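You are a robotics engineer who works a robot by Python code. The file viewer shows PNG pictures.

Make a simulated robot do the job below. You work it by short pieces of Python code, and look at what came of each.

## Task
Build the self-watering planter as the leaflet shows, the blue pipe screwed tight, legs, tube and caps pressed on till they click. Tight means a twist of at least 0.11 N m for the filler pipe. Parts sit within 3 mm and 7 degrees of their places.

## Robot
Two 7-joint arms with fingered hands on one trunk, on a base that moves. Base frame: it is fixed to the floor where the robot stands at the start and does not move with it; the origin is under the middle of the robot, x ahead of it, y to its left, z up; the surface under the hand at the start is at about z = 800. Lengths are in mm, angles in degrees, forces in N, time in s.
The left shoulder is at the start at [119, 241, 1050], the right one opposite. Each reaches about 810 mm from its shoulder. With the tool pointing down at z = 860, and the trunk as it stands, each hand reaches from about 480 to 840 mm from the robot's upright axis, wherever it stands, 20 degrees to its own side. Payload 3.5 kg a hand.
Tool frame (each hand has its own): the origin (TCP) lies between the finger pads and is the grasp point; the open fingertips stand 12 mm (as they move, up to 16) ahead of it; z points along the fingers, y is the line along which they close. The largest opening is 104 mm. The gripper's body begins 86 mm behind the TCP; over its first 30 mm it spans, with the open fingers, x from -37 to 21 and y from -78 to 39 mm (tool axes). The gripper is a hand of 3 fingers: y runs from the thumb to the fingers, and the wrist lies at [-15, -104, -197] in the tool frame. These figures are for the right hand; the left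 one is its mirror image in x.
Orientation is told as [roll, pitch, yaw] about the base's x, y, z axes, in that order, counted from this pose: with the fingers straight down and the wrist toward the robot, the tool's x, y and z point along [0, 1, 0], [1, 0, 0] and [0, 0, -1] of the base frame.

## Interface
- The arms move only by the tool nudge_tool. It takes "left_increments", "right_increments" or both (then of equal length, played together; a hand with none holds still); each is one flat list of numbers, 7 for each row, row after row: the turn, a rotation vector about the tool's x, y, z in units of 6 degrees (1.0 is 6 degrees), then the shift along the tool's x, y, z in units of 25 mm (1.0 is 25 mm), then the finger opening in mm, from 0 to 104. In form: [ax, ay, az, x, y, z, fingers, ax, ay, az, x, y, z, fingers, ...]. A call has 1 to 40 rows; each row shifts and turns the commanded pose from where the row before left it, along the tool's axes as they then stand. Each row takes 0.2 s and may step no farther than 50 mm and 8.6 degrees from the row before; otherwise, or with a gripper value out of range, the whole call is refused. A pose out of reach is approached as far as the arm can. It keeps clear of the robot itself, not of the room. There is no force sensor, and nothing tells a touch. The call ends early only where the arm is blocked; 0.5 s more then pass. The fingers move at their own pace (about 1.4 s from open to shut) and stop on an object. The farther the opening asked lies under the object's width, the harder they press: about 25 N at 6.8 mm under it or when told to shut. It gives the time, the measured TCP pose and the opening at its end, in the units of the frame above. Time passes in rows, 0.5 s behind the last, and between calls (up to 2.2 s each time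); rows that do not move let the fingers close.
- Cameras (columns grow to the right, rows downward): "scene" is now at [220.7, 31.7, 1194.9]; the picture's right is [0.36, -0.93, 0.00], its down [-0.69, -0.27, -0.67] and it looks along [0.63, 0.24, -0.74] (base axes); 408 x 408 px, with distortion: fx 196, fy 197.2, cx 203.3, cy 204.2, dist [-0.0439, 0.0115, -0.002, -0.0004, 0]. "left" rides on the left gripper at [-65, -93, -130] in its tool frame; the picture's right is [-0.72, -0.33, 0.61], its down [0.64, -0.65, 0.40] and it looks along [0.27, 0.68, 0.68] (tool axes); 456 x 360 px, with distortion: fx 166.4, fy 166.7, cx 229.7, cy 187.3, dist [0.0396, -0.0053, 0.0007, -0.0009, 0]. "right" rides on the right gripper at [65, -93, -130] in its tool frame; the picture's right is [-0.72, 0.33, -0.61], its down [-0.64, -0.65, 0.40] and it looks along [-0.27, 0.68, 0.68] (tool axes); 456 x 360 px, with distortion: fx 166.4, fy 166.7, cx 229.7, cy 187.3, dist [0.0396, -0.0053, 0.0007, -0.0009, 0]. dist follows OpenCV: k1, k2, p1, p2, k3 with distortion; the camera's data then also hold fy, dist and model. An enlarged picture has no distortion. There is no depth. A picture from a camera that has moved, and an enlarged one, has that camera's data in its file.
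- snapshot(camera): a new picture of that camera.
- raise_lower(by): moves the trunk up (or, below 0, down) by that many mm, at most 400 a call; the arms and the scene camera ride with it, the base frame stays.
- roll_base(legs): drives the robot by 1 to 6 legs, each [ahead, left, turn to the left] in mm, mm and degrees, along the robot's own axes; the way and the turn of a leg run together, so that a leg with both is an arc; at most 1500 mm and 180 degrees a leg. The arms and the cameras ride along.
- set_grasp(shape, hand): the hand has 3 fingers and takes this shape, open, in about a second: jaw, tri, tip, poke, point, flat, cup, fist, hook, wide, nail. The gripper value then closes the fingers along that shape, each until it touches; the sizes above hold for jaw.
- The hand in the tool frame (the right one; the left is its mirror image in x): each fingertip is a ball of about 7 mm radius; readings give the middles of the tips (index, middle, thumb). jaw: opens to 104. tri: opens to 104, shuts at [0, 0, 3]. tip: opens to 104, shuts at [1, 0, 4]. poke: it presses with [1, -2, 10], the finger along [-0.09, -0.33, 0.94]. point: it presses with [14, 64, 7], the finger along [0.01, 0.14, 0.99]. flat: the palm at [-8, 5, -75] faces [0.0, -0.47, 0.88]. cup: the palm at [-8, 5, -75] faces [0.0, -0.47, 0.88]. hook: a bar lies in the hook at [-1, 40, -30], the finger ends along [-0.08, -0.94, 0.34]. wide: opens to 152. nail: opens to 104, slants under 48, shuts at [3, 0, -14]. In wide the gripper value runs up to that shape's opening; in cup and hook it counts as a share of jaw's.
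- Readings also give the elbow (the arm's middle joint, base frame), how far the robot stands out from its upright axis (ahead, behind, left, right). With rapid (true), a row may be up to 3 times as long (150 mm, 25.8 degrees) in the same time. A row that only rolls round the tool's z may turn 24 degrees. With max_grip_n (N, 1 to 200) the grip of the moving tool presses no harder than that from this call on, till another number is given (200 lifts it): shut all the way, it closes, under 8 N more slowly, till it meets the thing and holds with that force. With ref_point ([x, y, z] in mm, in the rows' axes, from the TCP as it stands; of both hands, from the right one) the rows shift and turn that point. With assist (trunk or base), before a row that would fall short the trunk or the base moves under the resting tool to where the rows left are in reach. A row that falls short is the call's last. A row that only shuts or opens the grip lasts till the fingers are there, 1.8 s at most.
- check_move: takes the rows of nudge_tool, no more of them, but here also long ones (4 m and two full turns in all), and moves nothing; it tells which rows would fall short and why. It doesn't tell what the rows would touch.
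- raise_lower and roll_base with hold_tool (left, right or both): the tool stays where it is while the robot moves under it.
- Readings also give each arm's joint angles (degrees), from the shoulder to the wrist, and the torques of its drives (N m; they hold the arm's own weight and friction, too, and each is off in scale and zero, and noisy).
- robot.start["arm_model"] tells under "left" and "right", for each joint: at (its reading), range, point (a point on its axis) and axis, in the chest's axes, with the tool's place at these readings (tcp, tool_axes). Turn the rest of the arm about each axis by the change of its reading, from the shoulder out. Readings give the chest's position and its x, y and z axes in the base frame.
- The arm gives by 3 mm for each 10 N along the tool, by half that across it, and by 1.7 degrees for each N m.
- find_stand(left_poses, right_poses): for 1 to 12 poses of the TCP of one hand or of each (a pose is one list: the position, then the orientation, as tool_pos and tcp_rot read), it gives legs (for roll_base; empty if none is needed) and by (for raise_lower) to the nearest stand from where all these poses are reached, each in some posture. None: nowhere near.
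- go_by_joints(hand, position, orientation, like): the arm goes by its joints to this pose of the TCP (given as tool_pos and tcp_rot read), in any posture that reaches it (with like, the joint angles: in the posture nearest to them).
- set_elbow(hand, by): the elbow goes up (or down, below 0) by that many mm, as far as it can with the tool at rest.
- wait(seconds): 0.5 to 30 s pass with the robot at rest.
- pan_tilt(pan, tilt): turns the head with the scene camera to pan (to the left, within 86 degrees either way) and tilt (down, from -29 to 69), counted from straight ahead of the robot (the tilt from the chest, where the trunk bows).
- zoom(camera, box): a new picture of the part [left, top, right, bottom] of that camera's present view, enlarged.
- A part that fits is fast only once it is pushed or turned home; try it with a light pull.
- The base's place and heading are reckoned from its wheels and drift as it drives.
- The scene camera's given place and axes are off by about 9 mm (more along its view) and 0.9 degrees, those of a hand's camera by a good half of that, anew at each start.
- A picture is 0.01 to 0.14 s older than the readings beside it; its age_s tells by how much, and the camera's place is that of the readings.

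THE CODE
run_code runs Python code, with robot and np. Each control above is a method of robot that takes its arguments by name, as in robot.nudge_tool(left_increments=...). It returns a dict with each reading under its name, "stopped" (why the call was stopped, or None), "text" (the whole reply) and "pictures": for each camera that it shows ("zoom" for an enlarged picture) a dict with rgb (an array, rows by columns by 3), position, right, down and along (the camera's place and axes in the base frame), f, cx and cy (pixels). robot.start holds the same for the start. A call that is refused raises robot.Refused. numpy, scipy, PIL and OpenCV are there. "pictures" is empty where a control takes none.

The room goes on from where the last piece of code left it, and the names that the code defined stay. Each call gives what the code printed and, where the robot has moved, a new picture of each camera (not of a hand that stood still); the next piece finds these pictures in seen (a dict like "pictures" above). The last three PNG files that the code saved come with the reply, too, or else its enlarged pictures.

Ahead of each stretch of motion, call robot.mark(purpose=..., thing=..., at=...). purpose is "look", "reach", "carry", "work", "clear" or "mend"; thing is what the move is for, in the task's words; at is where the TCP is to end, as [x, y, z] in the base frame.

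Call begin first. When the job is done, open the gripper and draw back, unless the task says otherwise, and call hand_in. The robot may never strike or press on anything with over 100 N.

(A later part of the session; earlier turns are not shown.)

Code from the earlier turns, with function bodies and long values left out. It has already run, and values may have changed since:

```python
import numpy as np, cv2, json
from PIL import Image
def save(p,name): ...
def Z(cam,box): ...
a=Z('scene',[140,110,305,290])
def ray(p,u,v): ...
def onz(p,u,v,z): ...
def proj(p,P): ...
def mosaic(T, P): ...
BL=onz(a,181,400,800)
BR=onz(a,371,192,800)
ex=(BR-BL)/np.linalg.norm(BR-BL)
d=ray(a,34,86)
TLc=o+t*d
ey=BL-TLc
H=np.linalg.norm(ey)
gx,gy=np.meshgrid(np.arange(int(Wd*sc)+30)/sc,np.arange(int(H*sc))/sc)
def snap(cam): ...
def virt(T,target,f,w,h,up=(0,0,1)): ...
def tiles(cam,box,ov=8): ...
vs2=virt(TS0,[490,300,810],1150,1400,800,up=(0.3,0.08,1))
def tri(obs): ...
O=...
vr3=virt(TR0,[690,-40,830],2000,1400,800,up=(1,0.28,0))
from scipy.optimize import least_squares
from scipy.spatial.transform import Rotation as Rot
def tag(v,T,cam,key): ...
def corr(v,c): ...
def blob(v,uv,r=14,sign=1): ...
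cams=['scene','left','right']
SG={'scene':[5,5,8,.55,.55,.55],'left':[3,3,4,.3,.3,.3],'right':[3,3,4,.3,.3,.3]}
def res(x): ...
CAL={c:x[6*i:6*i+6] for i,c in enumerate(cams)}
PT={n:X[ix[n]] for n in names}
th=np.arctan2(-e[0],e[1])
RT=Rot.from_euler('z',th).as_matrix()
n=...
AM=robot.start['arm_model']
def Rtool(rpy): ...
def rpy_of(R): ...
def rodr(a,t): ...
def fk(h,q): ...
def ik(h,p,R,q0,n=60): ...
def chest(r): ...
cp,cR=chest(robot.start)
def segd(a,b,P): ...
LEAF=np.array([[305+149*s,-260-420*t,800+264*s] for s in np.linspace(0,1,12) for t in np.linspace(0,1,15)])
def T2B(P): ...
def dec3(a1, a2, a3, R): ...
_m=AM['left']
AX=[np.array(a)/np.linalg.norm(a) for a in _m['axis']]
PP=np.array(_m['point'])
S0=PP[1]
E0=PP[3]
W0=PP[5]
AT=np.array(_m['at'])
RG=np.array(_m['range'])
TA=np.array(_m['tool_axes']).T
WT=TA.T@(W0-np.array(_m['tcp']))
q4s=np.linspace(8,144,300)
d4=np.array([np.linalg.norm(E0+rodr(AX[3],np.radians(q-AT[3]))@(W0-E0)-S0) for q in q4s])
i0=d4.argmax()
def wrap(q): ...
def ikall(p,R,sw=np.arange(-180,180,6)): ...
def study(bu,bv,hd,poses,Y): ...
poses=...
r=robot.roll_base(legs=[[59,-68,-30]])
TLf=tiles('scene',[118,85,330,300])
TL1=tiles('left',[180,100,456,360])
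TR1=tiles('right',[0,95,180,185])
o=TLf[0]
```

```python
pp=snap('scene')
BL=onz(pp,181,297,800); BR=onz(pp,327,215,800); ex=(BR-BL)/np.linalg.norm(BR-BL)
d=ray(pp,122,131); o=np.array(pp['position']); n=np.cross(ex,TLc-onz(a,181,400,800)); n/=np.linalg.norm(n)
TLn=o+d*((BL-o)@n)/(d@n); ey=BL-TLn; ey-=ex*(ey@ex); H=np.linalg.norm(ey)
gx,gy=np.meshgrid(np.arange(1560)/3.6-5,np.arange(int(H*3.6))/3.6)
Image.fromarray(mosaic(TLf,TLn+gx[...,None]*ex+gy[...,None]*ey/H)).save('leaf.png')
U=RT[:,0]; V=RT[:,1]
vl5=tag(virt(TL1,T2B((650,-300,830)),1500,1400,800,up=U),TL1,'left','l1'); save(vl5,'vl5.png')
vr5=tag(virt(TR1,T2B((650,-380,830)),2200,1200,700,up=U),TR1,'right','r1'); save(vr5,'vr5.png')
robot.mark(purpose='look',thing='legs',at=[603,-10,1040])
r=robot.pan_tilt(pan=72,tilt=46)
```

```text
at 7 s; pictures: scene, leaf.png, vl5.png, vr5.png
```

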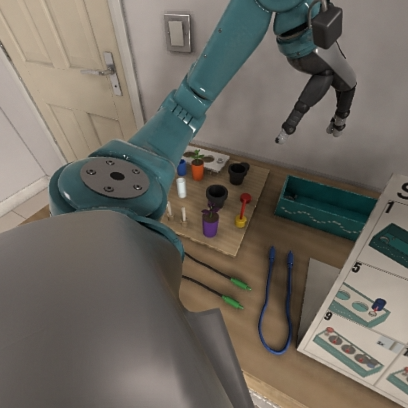

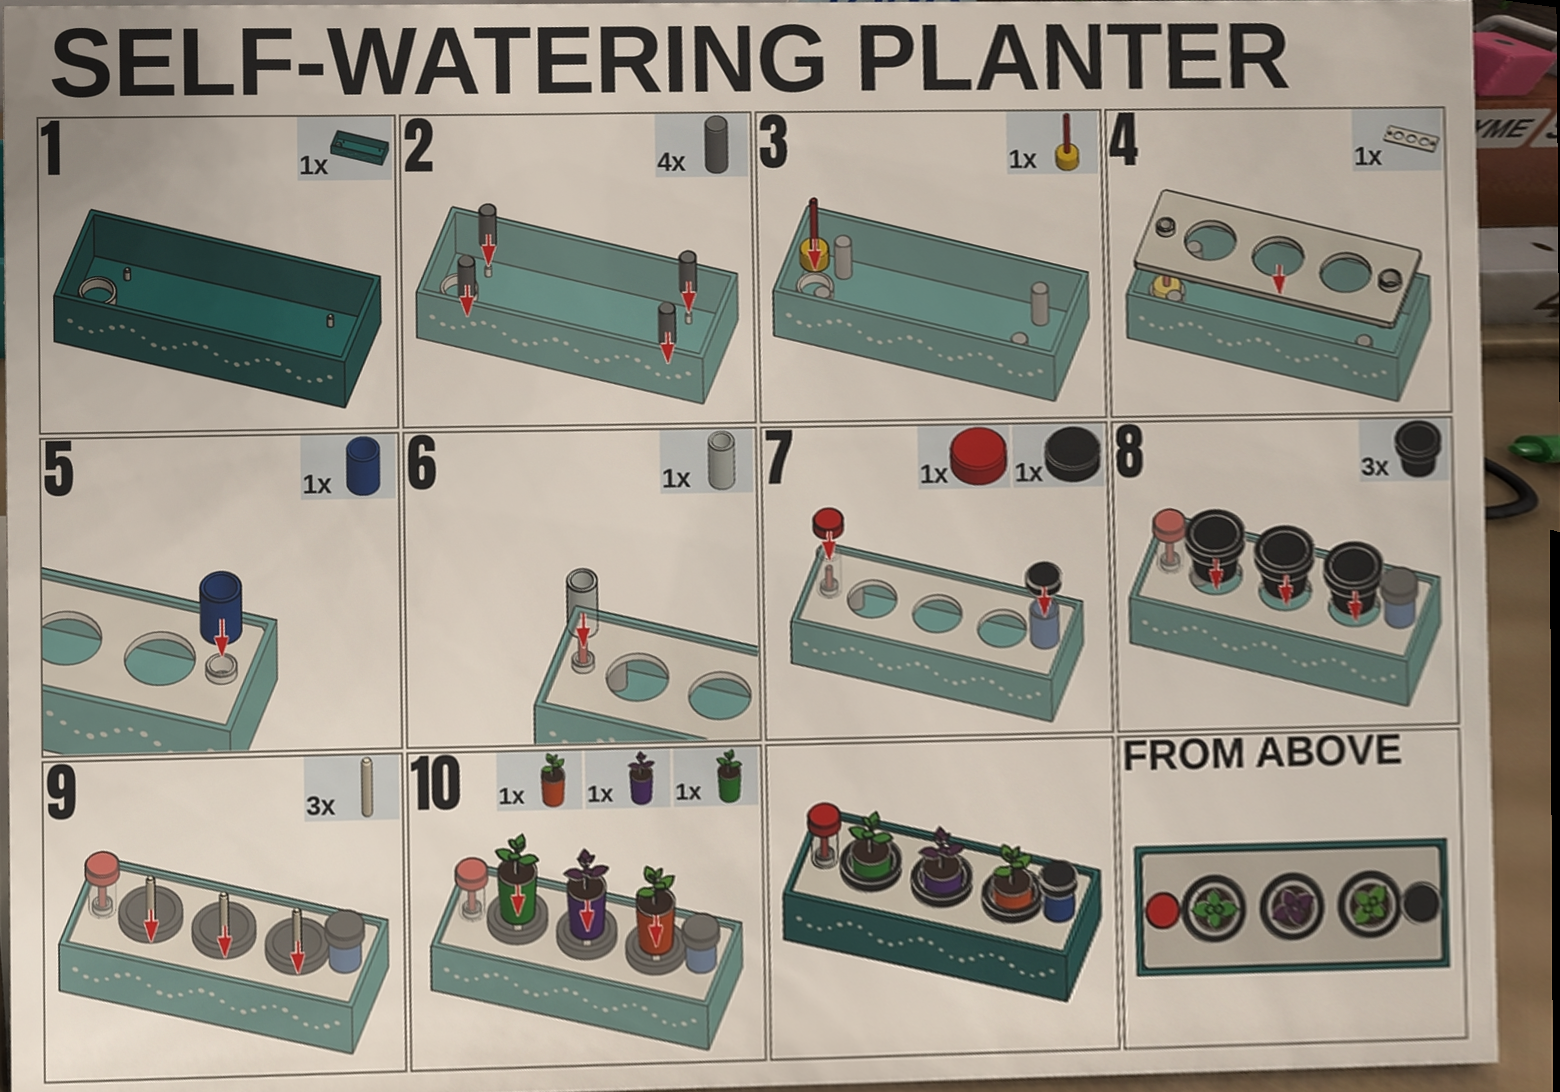

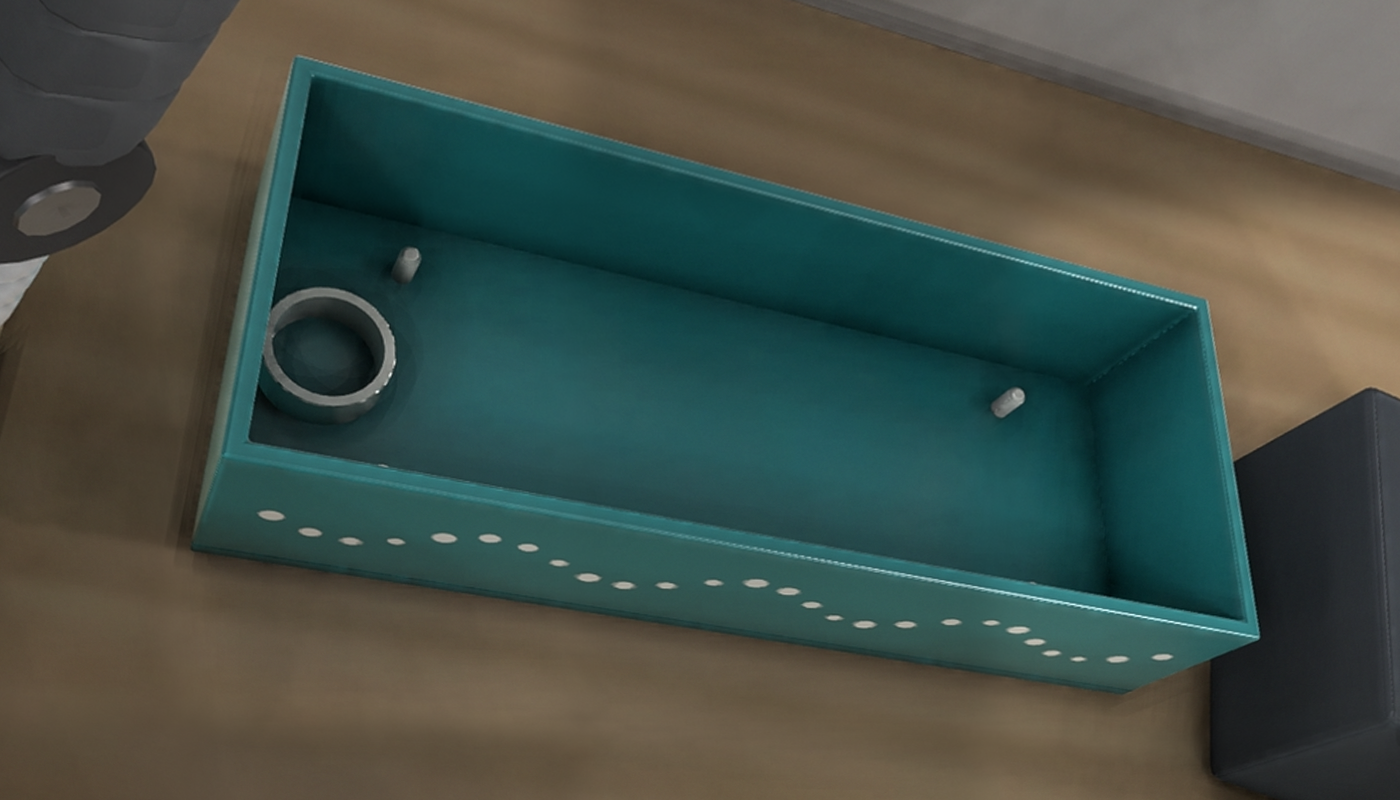

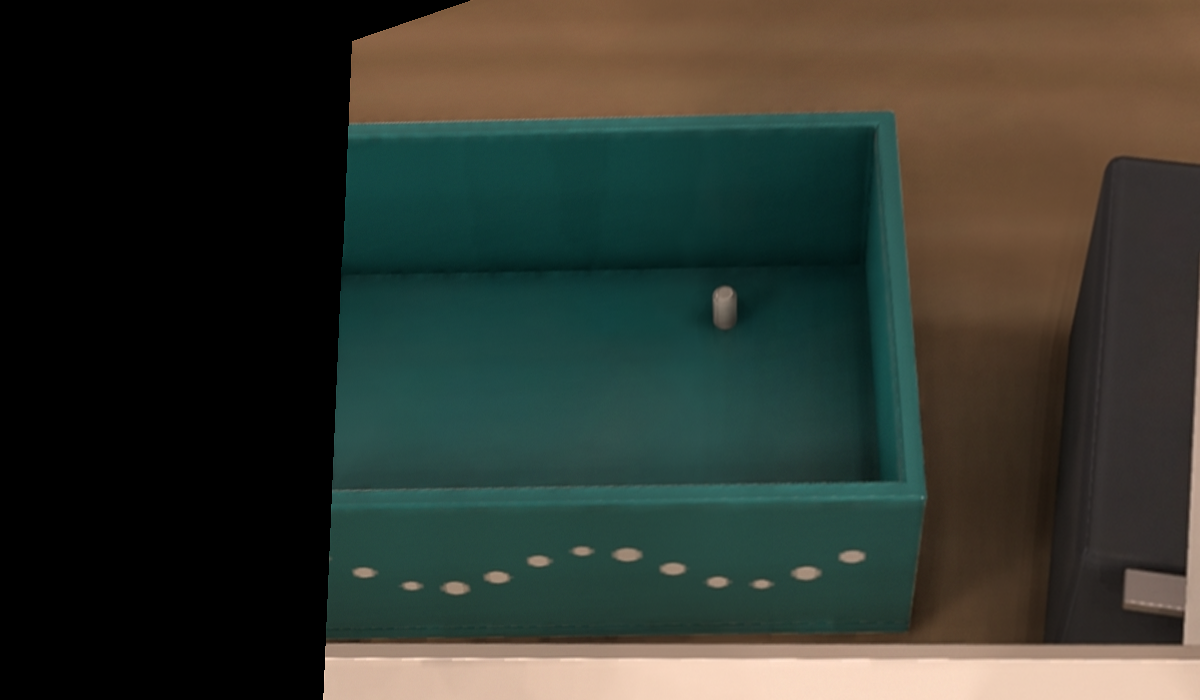

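```python
ST=r
TS1=tiles('scene',[150,130,400,260])
vs6=tag(virt(TS1,T2B((600,-130,830)),1350,1500,900,up=U*0.3+np.array([0,0,1.])),TS1,'scene','s1'); save(vs6,'vs6.png')
vl6=tag(virt(TL1,T2B((630,-30,830)),1100,1200,900,up=U),TL1,'left','l1'); save(vl6,'vl6.png')
```

```text
at 7 s; pictures: vs6.png, vl6.png
```

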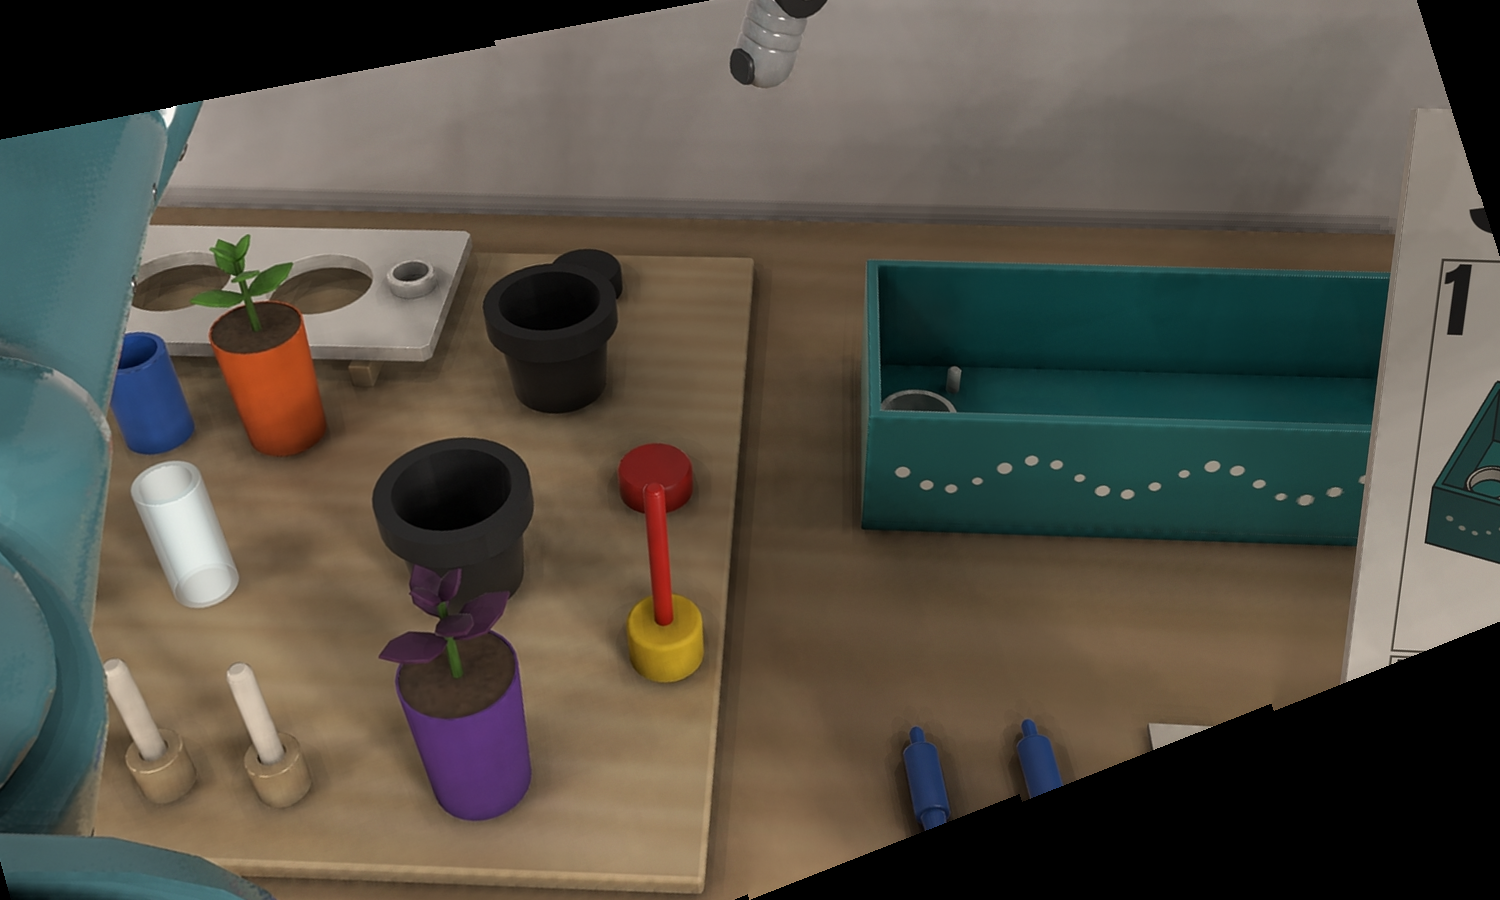

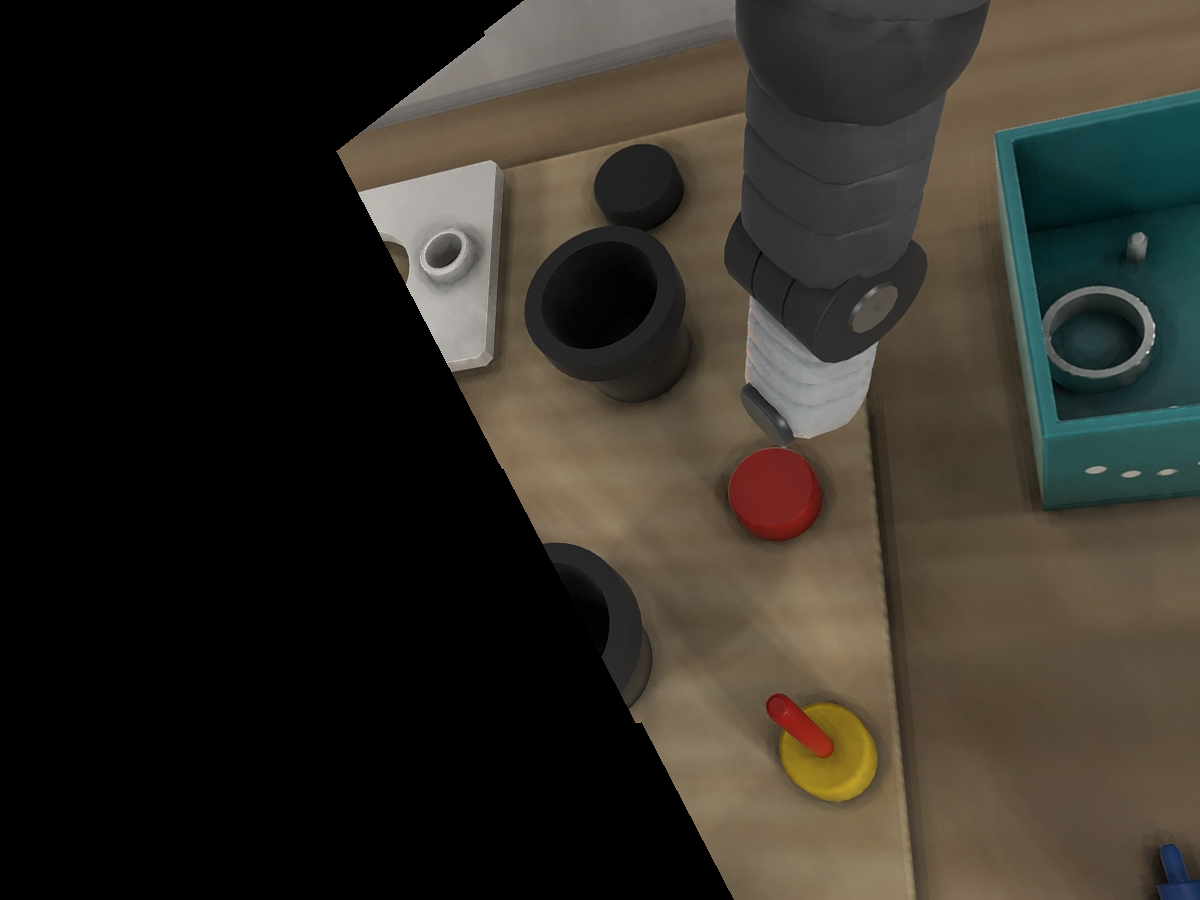

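```python
def add(n,v,uv): O.setdefault(n,[]).append((v,np.array(uv,float)))
d5=[(271,515),(310,532),(350,541),(396,541),(444,538),(490,538),(528,547),(559,563),(588,577),(623,585),(666,585),(713,582),(756,583),(788,591),(812,605),(834,618),(864,624),(906,624),(951,622),(990,623),(1018,630),(1035,642),(1052,653),(1078,659),(1117,659),(1161,657)]
for i,uv in enumerate(d5): add('d%d'%i,vl5,blob(vl5,uv,16))
for i,uv in enumerate([(364,572),(411,586),(455,588),(496,577),(538,561),(582,551),(627,554),(673,568),(717,582),(762,584),(806,573),(852,556)]): add('d%d'%(i+14),vr5,blob(vr5,uv,19))
for i,uv in enumerate([(902,471),(926,485),(950,489),(977,481),(1004,468),(1031,460),(1056,464),(1079,478),(1102,490),(1127,494),(1154,486),(1184,474),(1212,466),(1237,470),(1259,484),(1281,497),(1305,500),(1334,492)]): add('d%d'%i,vs6,blob(vs6,uv,12))
for n,uv in dict(trBL=(295,56),trFL=(223,453),trBR=(1208,300),trFR=(1260,637),trFLb=(191,548),pegBL=(411,252),pegBR=(1016,393),ring=(329,347)).items(): add(n,vl5,uv)
for n,uv in dict(trBR=(893,112),trFR=(926,497),pegBR=(725,292)).items(): add(n,vr5,uv)
for n,uv in dict(trBL=(867,260),trFL=(868,418),trFLb=(862,528),pegBL=(955,369),colR=(410,272),potB=(550,299),potC=(452,488),red=(655,469),float=(653,488),tube=(166,483),w3=(239,670),w2=(114,666),orange=(257,327),boardBR=(753,258),purple=(457,673)).items(): add(n,vs6,uv)
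for n,uv in dict(colR=(443,250),black=(637,180),potB=(602,296),red=(772,488),float=(778,705)).items(): add(n,vl6,uv)
add('purple',vs2,(1092,606)); add('ring',vr3,(557,412))
GROUPS=[['leg1','leg2','leg3','leg4'],['w1','w2','w3'],['potA','potB','potC'],['green','orange','purple'],['boardBR','boardFL'],['trBL','trFL','trBR','trFR'],['trFLb','trFRb'],['pegBL','pegBR','pegFL','pegFR']]
from scipy.sparse import lil_matrix
KEYC={}; EP0=np.zeros(3)
def corr2(v,c,kc,ep):
    q=corr(v,c+kc)
    if v['key'] in('s0','l0','r0'):
        Rz=rodr(np.array([0,0,1.]),np.radians(ep[2])); q['position']=Rz@q['position']+[ep[0],ep[1],0]
        for k in('right','down','along'): q[k]=Rz@q[k]
    return q
def C(v): return corr2(v,CAL[v['cam']],KEYC.get(v['key'],np.zeros(6)),EP0)
def BA(verbose=True):
    global CAL,EP0,KEYC,PT,COV
    names=list(O); ix={n:i for i,n in enumerate(names)}
    X0=np.array([PT[n] if n in PT else tri([(C(v),uv) for v,uv in O[n]])[0] for n in names])
    views={}
    for n in names:
        for v,uv in O[n]: views.setdefault(id(v),(v,[],[],[])); e=views[id(v)]; e[1].append(ix[n]); e[2].append(uv); e[3].append(0.6 if n[0]=='d' else 1.5)
    keys=sorted({e[0]['key'] for e in views.values()}); nk=len(keys); o=21+6*nk
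    def res(x):
        Cc={c:x[6*i:6*i+6] for i,c in enumerate(cams)}; ep=x[18:21]; K=x[21:o].reshape(-1,6); X=x[o:].reshape(-1,3)
        r=[x[:18]/np.concatenate([SG[c] for c in cams]),ep/[4,4,1],(K/[.25,.25,.25,.05,.05,.05]).ravel()]
        for v,I,uv,sg in views.values():
            r.append(((proj(corr2(v,Cc[v['cam']],K[keys.index(v['key'])],ep),X[I])-np.array(uv))/v['f']*1200/np.array(sg)[:,None]).ravel())
        g=lambda n:X[ix[n]]
        for grp in GROUPS: r.append([(g(n)[2]-g(grp[0])[2])/0.15 for n in grp[1:]])
        r.append((g('trFL')-g('trFLb'))[:2]/0.5)
        e=g('trFR')-g('trFL'); nrm=np.array([-e[1],e[0],0])/np.linalg.norm(e)
        r.append([(g('d%d'%i)-g('d0'))@nrm/0.25 for i in range(1,26)])
        r.append((g('pegFL')-g('pegBL')-g('pegFR')+g('pegBR'))/0.3)
        return np.concatenate(r)
    x0=np.r_[np.concatenate([CAL[c] for c in cams]),EP0,np.concatenate([KEYC.get(k,np.zeros(6)) for k in keys]),X0.ravel()]
    s=least_squares(res,x0,loss='soft_l1',max_nfev=25,x_scale='jac'); x=s.x
    CAL={c:x[6*i:6*i+6] for i,c in enumerate(cams)}; EP0=x[18:21]; KEYC={k:x[21+6*i:27+6*i] for i,k in enumerate(keys)}; X=x[o:].reshape(-1,3); PT={n:X[ix[n]] for n in names}
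    COV=np.linalg.inv(s.jac.T@s.jac); sd=np.sqrt(np.diag(COV))
    with np.printoptions(precision=2):
        print('rms',np.sqrt(np.mean(s.fun**2)),'ep',EP0)
        for i,c in enumerate(cams): print(c,CAL[c],sd[6*i:6*i+6])
        for k in keys: print(k,KEYC[k])
    if verbose:
        for n in names:
            if n[0]!='d' or n[1]=='e': print(n,PT[n]@RT,sd[o+3*ix[n]:o+3*ix[n]+3],[round(float(np.linalg.norm(proj(C(v),PT[n])-uv)),1) for v,uv in O[n]])
BA()
```

```text
rms 0.6192300628623817 ep [ 0.06 -0.11 -0.04]
scene [-1.55 -3.37  2.95  0.37  0.36 -0.26] [1.24 2.09 2.21 0.16 0.18 0.2 ]
left [ 0.05  1.05 -0.28 -0.19 -0.09  0.  ] [2.15 1.91 2.77 0.18 0.18 0.17]
right [0.76 0.66 0.71 0.24 0.06 0.8 ] [2.1  2.11 2.38 0.21 0.18 0.2 ]
l0 [-0.01 -0.07  0.06  0.03 -0.    0.04]
l1 [-0.67  0.32 -0.07 -0.12 -0.21 -0.13]
r0 [-0.08  0.06 -0.08 -0.02 -0.02  0.04]
r1 [ 0.07 -0.07  0.11  0.07  0.13 -0.01]
s0 [0.09 0.01 0.08 0.   0.01 0.06]
s1 [-0.65 -0.07 -0.06  0.01 -0.25 -0.22]
colL [733.2 278.5 831.5] [5.  6.  5.1] [0.4, 0.2]
colR [731.4  43.9 832.9] [4.5 4.  4.5] [0.1, 0.6, 1.8, 0.1, 1.9]
blue [640.3 141.1 851.3] [3.9 4.3 4.5] [0.6, 0.3]
tube [550.1  87.8 860.9] [3.2 3.5 4.2] [1.7, 0.6, 1.0]
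potA [537.1 168.6 851.7] [3.2 4.1 4.3] [0.6, 0.2]
potB [682.2 -33.7 851.7] [4.1 3.3 4.3] [1.6, 1.1, 1.0, 3.1, 2.6]
potC [558.6 -16.3 851.8] [3.2 2.9 4.3] [3.6, 1.9, 1.1, 4.2]
red [613.3 -85.  815.1] [3.7 2.7 4.5] [1.2, 0.2, 1.9, 1.4, 0.7]
black [760.7 -35.8 814. ] [4.8 3.7 4.6] [0.4, 1.7, 1.6]
leg1 [459.2 280.1 849.4] [3.1 4.6 4.3] [1.6, 0.4]
leg2 [459.1 239.7 849.4] [3.  4.3 4.3] [0.7, 0.3]
leg3 [458.9 199.7 849.4] [2.9 4.  4.3] [0.2, 0.1]
leg4 [459.  159.7 849.4] [2.8 3.7 4.3] [1.6, 0.4]
w1 [459.4 109.5 867.1] [2.7 3.3 4.1] [0.5, 0.2]
w2 [459.5  69.2 867.1] [2.7 3.1 4.1] [0.9, 0.7, 2.5]
w3 [459.1  28.9 867.1] [2.6 2.8 4.1] [1.5, 0.7, 1.9]
float [522.3 -97.3 890.1] [3.  2.3 4. ] [2.2, 0.9, 2.2, 0.7, 1.4]
green [632.6 247.  863.4] [3.8 5.  4.2] [0.3, 0.2]
orange [643.2  83.1 863.4] [3.8 3.9 4.2] [0.2, 0.6, 1.2]
boardBR [ 791.3 -118.4  804.8] [5.3 3.4 4.7] [0.8, 0.1, 0.2, 1.0]
boardFL [430.2 304.4 804.8] [3.2 4.8 4.7] [0.4, 0.2]
trBL [ 709.9 -174.   858.5] [4.6 2.8 4.2] [1.2, 1.0, 1.0, 1.4, 0.2]
trFL [ 600.7 -172.6  858.5] [3.7 2.3 4.2] [3.6, 6.2, 3.3, 0.6, 3.1]
trFLb [ 600.7 -172.8  796.7] [3.7 2.3 4.7] [0.7, 2.0, 1.9, 1.4, 0.2]
pegBL [ 689.7 -216.4  812.7] [4.7 2.6 4.7] [0.7, 2.0, 1.8, 0.6]
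pegBR [ 686.7 -414.6  812.7] [5.2 2.7 4.7] [1.2, 1.0, 0.8, 2.6]
trBR [ 706.8 -457.2  858.5] [5.4 2.8 4.2] [2.8, 0.9, 1.5]
trFR [ 596.8 -455.2  858.5] [4.3 2.6 4.2] [1.0, 0.4, 1.5]
trFRb [ 596.6 -455.1  796.7] [4.6 2.8 4.7] [0.0]
pegFL [ 622.6 -215.1  812.7] [4.  2.4 4.7] [1.4]
pegFR [ 619.7 -413.2  812.7] [4.6 2.6 4.7] [1.6]
ring [ 665.5 -200.3  793.8] [ 9.6  2.6 16.5] [2.1, 5.4]
purple [463.2 -39.6 863.4] [2.6 2.4 4.2] [1.0, 0.6]
at 7 s; pictures: none, as the robot has not moved
```

```python
class _S: pass
def gn(res,x0,it=8,c=2.0,eps=1e-3):
    x=np.array(x0,float)
    for k in range(it):
        r=res(x); J=np.array([(res(x+eps*e)-r)/eps for e in np.eye(len(x))]).T
        for kk in range(4):
            rr=r if kk==0 else r+J@dx
            w=(1+(rr/c)**2)**-0.25
            dx=-np.linalg.lstsq(J*w[:,None],r*w,rcond=None)[0]
        x+=dx
        if np.abs(dx).max()<0.01: break
    s=_S(); s.x=x; s.fun=res(x); s.jac=J*w[:,None]; return s
_ls=least_squares
def least_squares(res,x0,**k): return gn(res,x0)
BA()
```

```text
rms 0.4000385409952806 ep [ 0.27  0.8  -0.47]
scene [-0.76 -5.12  4.05  0.33  0.15 -0.31] [0.97 1.78 1.96 0.12 0.15 0.15]
left [-0.87 -0.19 -0.58 -0.31  0.07  0.02] [2.02 1.61 2.67 0.14 0.15 0.13]
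right [-1.44  0.74  0.87  0.23  0.04  0.71] [1.87 1.95 2.28 0.17 0.16 0.15]
l0 [ 0.11 -0.09  0.04  0.01  0.02 -0.  ]
l1 [-0.12  0.09 -0.04 -0.02 -0.02  0.  ]
r0 [-0.07 -0.07 -0.13  0.03 -0.05  0.04]
r1 [ 0.06  0.08  0.13 -0.02  0.05 -0.02]
s0 [0.01 0.01 0.03 0.01 0.   0.  ]
s1 [-0.01 -0.02 -0.03 -0.   -0.   -0.01]
colL [730.8 271.9 836.1] [4.6 5.1 4.6] [0.9, 0.4]
colR [728.   40.1 836.7] [4.2 3.3 4. ] [0.5, 0.2, 1.3, 0.8, 1.2]
blue [639.3 136.8 854.6] [3.6 3.6 4.1] [0.4, 0.2]
tube [549.8  84.6 864. ] [2.9 3.  3.8] [1.7, 0.3, 1.1]
potA [537.3 164.7 855.3] [2.8 3.5 3.8] [0.5, 0.2]
potB [679.1 -36.5 855.3] [3.9 2.7 3.8] [1.2, 1.5, 1.3, 2.9, 2.6]
potC [557.2 -18.8 855.3] [3.  2.4 3.8] [3.5, 1.9, 1.9, 3.8]
red [610.6 -86.9 819.3] [3.4 2.3 4.1] [0.7, 0.5, 2.2, 1.2, 0.2]
black [756.4 -38.9 818. ] [4.5 3.  4.1] [0.1, 1.3, 0.9]
leg1 [461.  276.2 852.1] [2.4 4.1 3.9] [1.6, 0.5]
leg2 [460.7 236.  852.1] [2.4 3.8 3.9] [0.6, 0.3]
leg3 [460.2 196.3 852.1] [2.4 3.5 3.9] [0.3, 0.1]
leg4 [460.  156.5 852.1] [2.3 3.2 3.9] [1.2, 0.4]
w1 [460.2 106.5 869.9] [2.3 2.9 3.7] [0.5, 0.2]
w2 [459.9  66.4 869.8] [2.3 2.7 3.7] [1.3, 0.8, 1.7]
w3 [459.3  26.4 869.9] [2.3 2.4 3.7] [2.0, 0.9, 1.0]
float [520.8 -98.7 893.4] [2.8 1.9 3.6] [1.5, 1.2, 1.6, 0.5, 1.0]
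green [632.3 241.8 866.8] [3.4 4.3 3.8] [0.9, 0.4]
orange [641.6  79.4 866.8] [3.5 3.3 3.8] [0.2, 0.4, 0.5]
boardBR [ 786.5 -120.8  808.6] [4.9 2.7 4.2] [1.3, 0.5, 0.8, 0.3]
boardFL [432.  300.3 808.6] [2.4 4.2 4.2] [1.1, 0.4]
trBL [ 705.6 -175.3  862.1] [4.3 2.2 3.8] [0.4, 1.3, 1.0, 1.0, 0.2]
trFL [ 598.  -173.6  862.1] [3.4 1.9 3.8] [3.9, 5.3, 3.4, 0.8, 3.2]
trFLb [ 597.8 -173.7  800.9] [3.5 1.9 4.2] [0.7, 2.0, 2.1, 1.5, 0.4]
pegBL [ 685.  -217.   817.3] [4.3 2.1 4.2] [0.8, 2.0, 1.6, 0.5]
pegBR [ 681.  -412.3  817.3] [4.6 2.2 4.2] [1.0, 0.8, 0.7, 1.3]
trBR [ 700.8 -454.2  862.1] [4.8 2.3 3.8] [1.8, 1.2, 0.5]
trFR [ 592.6 -452.3  862.1] [3.9 2.1 3.8] [0.8, 0.4, 0.2]
trFRb [ 592.5 -452.5  800.9] [4.2 2.4 4.2] [0.0]
pegFL [ 618.9 -215.5  817.3] [3.8 1.9 4.2] [1.0]
pegFR [ 614.9 -410.8  817.3] [4.1 2.1 4.2] [1.3]
ring [ 652.5 -198.3  815.7] [5.3 2.  8. ] [0.1, 0.1]
purple [462.7 -41.5 866.8] [2.4 2.1 3.8] [1.2, 0.8]
at 7 s; pictures: none, as the robot has not moved
```

```python
THD=np.degrees(th)
def B2T(p): return np.array(p,float)@RT
def RotT(yaw,tilt=(0,0)):  # tool axes in table frame; tilt about table u,v axes
    return Rot.from_rotvec(np.radians([tilt[0],tilt[1],0])).as_matrix()@Rtool([0,0,yaw])
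def meas(r=None):
    r=r or ST; return B2T(r['left_tool_pos']),RT.T@Rtool(r['left_tcp_rot'])
CMD=dict(p=meas()[0],R=meas()[1],w=104.)
def plan(wps,vmax=36,wmax=7.0,acc=12,rad=35,vend=None,start=None):
    # wps: (pos, R or yaw or None, width or None); corners are rounded, speed ramps up and down
    s=start or CMD; P=[s['p']]; Rs=[s['R']]; W=[s['w']]
    for p,R,w in wps:
        P.append(np.array(p,float)); Rs.append(Rs[-1] if R is None else (RotT(R) if np.isscalar(R) else R)); W.append(W[-1] if w is None else w)
    n=len(P); L=[max(np.linalg.norm(P[i+1]-P[i]),np.degrees(Rot.from_matrix(Rs[i].T@Rs[i+1]).magnitude())*vmax/wmax,1e-6) for i in range(n-1)]
    cum=np.r_[0,np.cumsum(L)]
    rv=[np.zeros(3)]+[Rot.from_matrix(R@Rs[0].T).as_rotvec() for R in Rs[1:]]
    Q=np.c_[np.array(P),np.array(rv),W]
    def lin(t): return np.array([np.interp(t,cum,Q[:,k]) for k in range(7)])
    rads=rad if not np.isscalar(rad) else [rad]*n
    def at(t):
        for i in range(1,n-1):
            b=min(rads[i-1],L[i-1]*.5,L[i]*.5)
            if abs(t-cum[i])<b:
                a=(t-cum[i]+b)/(2*b); return (1-a)**2*lin(cum[i]-b)+2*a*(1-a)*Q[i]+a*a*lin(cum[i]+b)
        return lin(t)
    T=cum[-1]
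    for N in range(1,200):
        k=np.arange(N); v=np.minimum(vmax,np.minimum(acc*(k+.7),(vend or acc)*(N-k-.3)*(1+.25*(N-k-1)*(vend is not None))))
        if v.sum()>=T: break
    ts=np.cumsum(v)/v.sum()*T
    return [(q[:3],Rot.from_rotvec(q[3:6]).as_matrix()@Rs[0],q[6]) for q in map(at,ts)]
def rows_of(path):
    p,R=CMD['p'],CMD['R']; out=[]
    for p2,R2,w in path:
        out+=list(np.degrees(Rot.from_matrix(R.T@R2).as_rotvec())/6)+list(R.T@(p2-p)/25)+[float(np.clip(w,0,104))]; p,R=p2,R2
    return [float(x) for x in out]
def yaw_of(R): return rpy_of(R)[2]
def status():
    p,R=meas(); e=np.degrees(Rot.from_matrix(R@CMD['R'].T).as_rotvec())
    print('t',ST['time'],'tcp',p,'yaw %.1f'%yaw_of(R),'err',p-CMD['p'],e,'w',ST['left_width'],'elbow',B2T(ST['left_elbow']),'stopped',ST['stopped'])
    print('  q',ST['left_joint angles'],'tq',ST['left_joint torques'],'tips',ST['left_fingertips'],'chest',ST['chest position'],ST['robot x, y, heading'])
def check(path):
    r=robot.check_move(left_increments=rows_of(path)); return r['text']
def run(path,chk=True,**kw):
    global ST
    if chk:
        t=check(path)
        if not t.startswith('every row'): print('NOT RUN:',t); return None
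    ST=robot.nudge_tool(left_increments=rows_of(path),**kw)
    CMD.update(p=path[-1][0],R=path[-1][1],w=path[-1][2]); status()
    if ST['stopped']: print(ST['text'])
    return ST
def PTT(n): return B2T(PT[n])
def elbows(path,step=2):
    Cc,CR=chest(ST); Cc=B2T(Cc); CR=RT.T@CR
    for p,R,w in path[::step]+[path[-1]]:
        L=ikall(CR.T@(p-Cc),CR.T@R,np.arange(-20,170,5)); zs=[(Cc+CR@l[2])[2] for l in L]
        print(p,round(yaw_of(R)),(round(min(zs)),round(max(zs))) if zs else None)
print(CMD)
pa=plan([((490,110,975),-78,40),((460,157,905),-80,26)],rad=60)
print(len(pa),check(pa)); elbows(pa)
p,R,w=pa[-1]; print([T2B(p+R@np.array(t)) for t in ST['left_fingertips']])
```

```text
{'p': array([ 575.3, -178.6, 1039.6]), 'R': array([[ 0.7,  0.7,  0. ],
       [ 0.7, -0.7,  0. ],
       [ 0. ,  0. , -1. ]]), 'w': 104.0}
14 left hand would fall short: row 13, 14 (row 13: joint 2, 6 at its end (1 is at the shoulder); short by 19.0 mm and 0.0 degrees; another posture of the arm reaches the last pose; with assist the robot looks for a place from which the rows are in reach)
left fingertips at the last pose, as now bent (base frame): [[418.0, 224.0, 903.0], [433.0, 231.0, 902.0], [371.0, 332.0, 904.0]]
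[ 573.1 -170.9 1037.9] -48 (1021, 1289)
[ 558.9 -123.  1027.2] -53 (998, 1270)
[ 539.6  -57.7 1012.5] -60 (969, 1227)
[520.3   7.7 997.9] -67 (953, 1167)
[500.9  73.  983.2] -74 (948, 1077)
[479.8 125.4 950.7] -79 (934, 1014)
[462.7 152.7 911.4] -80 (919, 1006)
[460. 157. 905.] -80 (915, 1002)
[array([418.5, 224.1, 901.8]), array([433.7, 230.3, 901.3]), array([371.4, 331.9, 902.8])]
at 7 s; pictures: scene
```

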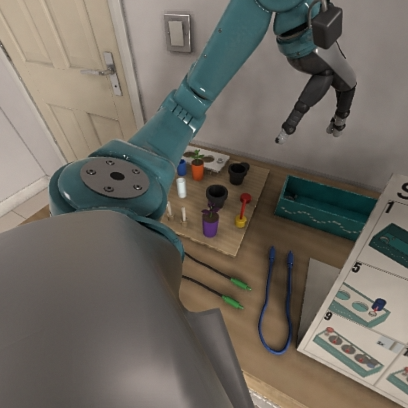

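```python
def sols(p,yaw,tilt=(0,0),st=10):
    Cc,CR=chest(ST); Cc=B2T(Cc); CR=RT.T@CR
    for l in ikall(CR.T@(np.array(p)-Cc),CR.T@RotT(yaw,tilt),np.arange(-20,170,st)): print('  ',l[0],l[1].round(),'elbow',Cc+CR@l[2])
for p,y in [((460,157,845),-80),((460,157,845),-60),((461,276,845),-60),((461,276,845),-80)]:
    print(p,y); sols(p,y)
for v in (157,196,236,276):
  for y in (-45,-60,-70,-80,-95):
    pa=plan([((490,v-50,975),y,40),((460,v,905),y,26),((460,v,845),y,26)],rad=60); print(v,y,check(pa)[:130].replace('\n',' '))
```

```text
(460, 157, 845) -80
   30 [ -33.   22.   98.  123.  107. -114.  -58.] elbow [231.2 236.3 878.7]
   40 [ -42.   21.   96.  123.  110. -106.  -61.] elbow [209.7 251.8 911.1]
   50 [-51.  20.  94. 123. 113. -97. -64.] elbow [193.4 264.1 947.6]
   60 [-60.  19.  92. 123. 117. -89. -68.] elbow [182.5 272.7 987.1]
(460, 157, 845) -60
   30 [ -34.   15.  102.  129.  102. -107.  -45.] elbow [200.9 224.3 872. ]
   40 [-42.  14.  99. 129. 105. -98. -47.] elbow [177.3 238.6 905.3]
   50 [-51.  13.  96. 129. 108. -89. -49.] elbow [159.3 249.9 942.9]
   60 [-60.  12.  93. 129. 112. -80. -53.] elbow [147.2 258.  983.7]
(461, 276, 845) -60
   30 [ -38.   21.  108.  102.   99. -114.  -65.] elbow [217.1 247.2 899.8]
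   40 [ -46.   19.  104.  102.  104. -106.  -67.] elbow [195.7 256.1 927.1]
   50 [-53.  18. 100. 102. 110. -99. -69.] elbow [179.  263.3 958.1]
   60 [-61.  17.  96. 102. 116. -91. -72.] elbow [167.6 268.5 991.7]
   160 [  42.  144. -122.  102. -154.  -62. -146.] elbow [ 336.7  208.4 1251.2]
(461, 276, 845) -80
   50 [ -54.   24.   99.   95.  112. -109.  -85.] elbow [211.3 274.2 964.2]
   60 [ -61.   23.   95.   95.  117. -102.  -88.] elbow [201.1 279.8 996.1]
   160 [  41.  140. -119.   95. -163.  -70. -154.] elbow [ 358.3  210.6 1240.4]
157 -45 left hand would fall short: row 12, 13, 14, 15, 16 (row 12: joint 2, 6 at its end (1 is at the shoulder); short by 17.0 mm and 0.0
157 -60 left hand would fall short: row 12, 13, 14, 15, 16 (row 12: joint 2, 6 at its end (1 is at the shoulder); short by 9.0 mm and 0.0 
157 -70 left hand would fall short: row 13, 14, 15, 16 (row 13: joint 2, 6 at its end (1 is at the shoulder); short by 32.0 mm and 0.0 deg
157 -80 left hand would fall short: row 13, 14, 15, 16 (row 13: joint 2, 6 at its end (1 is at the shoulder); short by 27.0 mm and 0.0 deg
157 -95 left hand would fall short: row 13, 14, 15, 16 (row 13: joint 2, 6 at its end (1 is at the shoulder); short by 10.0 mm and 0.0 deg
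196 -45 left hand would fall short: row 13, 14, 15, 16, 17 (row 13: joint 2, 6 at its end (1 is at the shoulder); short by 30.0 mm and 0.0
196 -60 left hand would fall short: row 13, 14, 15, 16, 17 (row 13: joint 2, 6 at its end (1 is at the shoulder); short by 22.0 mm and 0.0
196 -70 left hand would fall short: row 13, 14, 15, 16, 17 (row 13: joint 2, 6 at its end (1 is at the shoulder); short by 16.0 mm and 0.0
196 -80 left hand would fall short: row 13, 14, 15, 16, 17 (row 13: joint 2, 6 at its end (1 is at the shoulder); short by 8.0 mm and 0.0 
196 -95 left hand would fall short: row 14, 15, 16, 17 (row 14: joint 2, 6 at its end (1 is at the shoulder); short by 25.0 mm and 0.0 deg
236 -45 left hand would fall short: row 13, 14, 15, 16, 17, 18 (row 13: joint 2, 6 at its end (1 is at the shoulder); short by 9.0 mm and 
236 -60 left hand would fall short: row 14, 15, 16, 17, 18 (row 14: joint 2, 6 at its end (1 is at the shoulder); short by 34.0 mm and 0.0
236 -70 left hand would fall short: row 14, 15, 16, 17, 18 (row 14: joint 2, 6 at its end (1 is at the shoulder); short by 28.0 mm and 0.0
236 -80 left hand would fall short: row 14, 15, 16, 17, 18 (row 14: joint 2, 6 at its end (1 is at the shoulder); short by 20.0 mm and 0.0
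236 -95 left hand would fall short: row 14, 15, 16, 17 (row 14: joint 2, 6 at its end (1 is at the shoulder); short by 6.0 mm and 0.0 degr
276 -45 left hand would fall short: row 14, 15, 16, 17, 18, 19 (row 14: joint 2, 6 at its end (1 is at the shoulder); short by 19.0 mm and
276 -60 left hand would fall short: row 14, 15, 16, 17, 18, 19 (row 14: joint 2, 6 at its end (1 is at the shoulder); short by 10.0 mm and
276 -70 left hand would fall short: row 14, 15, 16, 17, 18, 19 (row 14: joint 2, 6 at its end (1 is at the shoulder); short by 4.0 mm and 
276 -80 left hand would fall short: row 15, 16, 17, 18, 19 (row 15: joint 2, 6 at its end (1 is at the shoulder); short by 30.0 mm and 0.0
276 -95 left hand would fall short: row 15, 16, 17, 19 (row 15: joint 2, 6 at its end (1 is at the shoulder); short by 12.0 mm and 0.0 deg
at 7 s; pictures: scene
```

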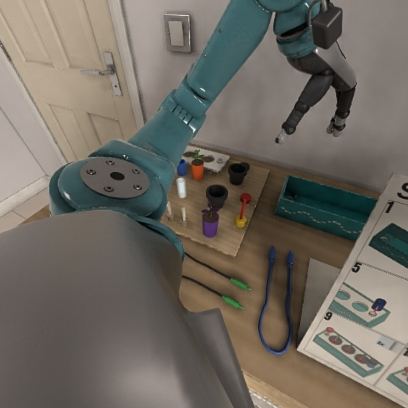

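```python
def base_T(r=None):
    x,y,h=(r or ST)['robot x, y, heading']; return B2T([x,y,0]),h-THD
def emu(stand,wps):
    b,h=base_T(); Rz=Rot.from_euler('z',h-stand[2],degrees=True).as_matrix(); s=np.array([stand[0],stand[1],0.])
    path=[(b+Rz@(np.array(p,float)-s),Rz@RotT(y),30) for p,y in wps]
    t=check(path); return 'OK' if t.startswith('every') else t.split('\n')[0][27:110]
print(base_T())
for stand in [(15,-90,-47),(0,-150,-38),(0,-210,-30),(10,-250,-24),(10,-290,-16)]:
    print(stand)
    for y in (0,-30,-60,-90,-120):
        w=[((590,-100,930),-60),((560,100,925),(y-60)/2),((460,157,920),y),((460,157,845),y),((460,157,920),y),((461,276,920),y),((461,276,845),y),((461,276,920),y),((570,100,925),(y-60)/2),((600,-100,930),-70),((681,-412,915),-100),((681,-412,843),-100)]
        print('  legs',y,emu(stand,w))
    for y in (-60,-90,-120):
        w=[((590,-100,950),-70),((460,26,945),y),((460,26,860),y),((460,26,945),y),((463,-41,950),y),((463,-41,855),y),((463,-41,950),y),((650,-314,950),-60)]
        print('  near',y,emu(stand,w))
```

```text
(array([ 15.8, -90.8,   0. ]), np.float64(-46.95770589540885))
(15, -90, -47)
  legs 0  row 3, 4, 5 (row 3: joint 4, 6 at its end (1 is at the shoulder); short by 48.0 mm
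  legs -30 OK
  legs -60 OK
  legs -90 OK
  legs -120 OK
  near -60  row 2, 3, 4, 5, 6, 7, 8 (row 2: joint 4 at its end (1 is at the shoulder); short b
  near -90  row 6, 7 (row 6: joint 4 at its end (1 is at the shoulder); short by 78.0 mm and 0
  near -120 OK
(0, -150, -38)
  legs 0  row 11, 12 (row 11: joint 1, 2 at its end (1 is at the shoulder); short by 11.0 mm
  legs -30  row 11, 12 (row 11: joint 1, 2 at its end (1 is at the shoulder); short by 12.0 mm
  legs -60  row 11, 12 (row 11: joint 1, 2 at its end (1 is at the shoulder); short by 12.0 mm
  legs -90 OK
  legs -120 OK
  near -60  row 5, 6, 7 (row 5: joint 4 at its end (1 is at the shoulder); short by 22.0 mm an
  near -90 OK
  near -120 OK
(0, -210, -30)
  legs 0  row 11, 12 (row 11: joint 1, 2 at its end (1 is at the shoulder); short by 29.0 mm
  legs -30  row 11, 12 (row 11: joint 1, 2 at its end (1 is at the shoulder); short by 30.0 mm
  legs -60 OK
  legs -90 OK
  legs -120 OK
  near -60  row 6 (row 6: joint 4 at its end (1 is at the shoulder); short by 37.0 mm and 0.0 
  near -90 OK
  near -120 OK
(10, -250, -24)
  legs 0 OK
  legs -30 OK
  legs -60 OK
  legs -90 OK
  legs -120  row 11, 12 (row 11: joint 1, 2 at its end (1 is at the shoulder); short by 46.0 mm
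  near -60 OK
  near -90 OK
  near -120 OK
(10, -290, -16)
  legs 0 OK
  legs -30 OK
  legs -60 OK
  legs -90 OK
  legs -120  row 11, 12 (row 11: joint 2 at its end (1 is at the shoulder); short by 90.0 mm an
  near -60 OK
  near -90 OK
  near -120 OK
at 7 s; pictures: scene
```

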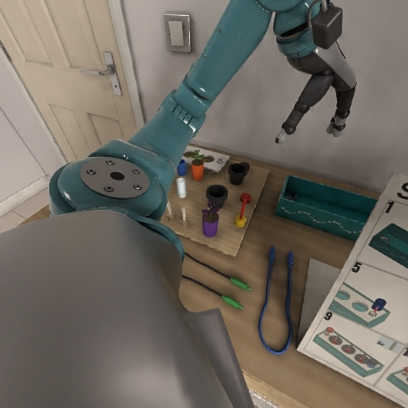

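```python
robot.mark(purpose='reach',thing='leg',at=list(T2B((460,157,845))))
pa=plan([((585,-60,940),-62,50)])
elbows(pa); run(pa)
```

```text
[ 575.8 -172.3 1034.3] -48 (1017, 1288)
[ 579.1 -132.8 1001.1] -53 (967, 1286)
[583.2 -81.6 958.1] -59 (918, 1277)
[585. -60. 940.] -62 (893, 1270)
[585. -60. 940.] -62 (893, 1270)
t 8.9 tcp [586.8 -61.  938.4] yaw -61.9 err [ 1.8 -1.  -1.6] [-0.2 -0.   0.1] w 54.0 elbow [ 380.1  261.8 1125.7] stopped None
  q [81.1, 123.2, -55.9, 130.8, 110.9, -53.5, -4.0] tq [0.18, 2.22, 7.21, -1.62, 0.06, 0.6, 0.13] tips [[-5.0, 32.1, 3.3], [11.3, 33.4, 4.4], [-0.4, -35.2, 4.5]] chest [126.5, -130.4, 1054.1] [40.4, -82.8, -30.8]
at 9 s; pictures: scene, left
```

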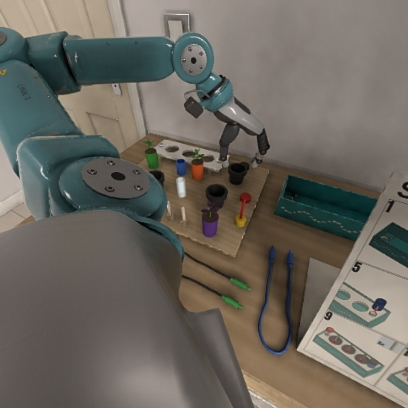

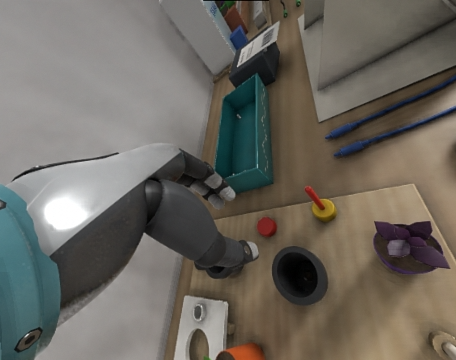

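```python
r=robot.snapshot(camera='left'); print(r['text'][:600])
TL2=tiles('left',[170,60,456,360])
vl7=tag(virt(TL2,T2B((650,-300,830)),1800,1400,800),TL2,'left','l2'); save(vl7,'a.png')
vl8=tag(virt(TL2,T2B((560,-50,830)),700,1300,1100,up=U),TL2,'left','l2'); save(vl8,'b.png')
for y in (-30,-60,-90,-105,-120):
    w=[((560,100,925),(y-60)/2),((460,157,920),y),((460,157,845),y),((460,157,920),y),((461,276,920),y),((461,276,845),y),((461,276,920),y),((570,100,925),(y-60)/2),((600,-100,930),-70),((681,-412,915),-100),((681,-412,843),-100)]
    print(y,check([(np.array(p,float),RotT(y_),30) for p,y_ in w])[:200])
```

```text
taken
-30 left hand would fall short: row 2, 3, 4, 5, 6, 7, 8 (row 2: joint 2, 6 at its end (1 is at the shoulder); short by 53.0 mm and 7.0 degrees; another posture of the arm reaches the last pose; with assis
-60 left hand would fall short: row 2, 3, 4, 5, 6, 7, 8 (row 2: joint 2, 6 at its end (1 is at the shoulder); short by 37.0 mm and 0.0 degrees; another posture of the arm reaches the last pose; with assis
-90 left hand would fall short: row 2, 3, 4, 5, 6, 7, 8 (row 2: joint 2, 6 at its end (1 is at the shoulder); short by 11.0 mm and 1.0 degrees; another posture of the arm reaches the last pose; with assis
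-105 left hand would fall short: row 3, 4, 5, 6, 7 (row 3: joint 2, 6 at its end (1 is at the shoulder); short by 58.0 mm and 0.0 degrees; another posture of the arm reaches the last pose; with assist the 
-120 every row is in reach
left fingertips at the last pose, as now bent (base frame): [[767.0, -238.0, 840.0], [784.0, -237.0, 840.0], [765.0, -170.0, 840.0]]
at 9 s; pictures: scene, a.png, b.png
```

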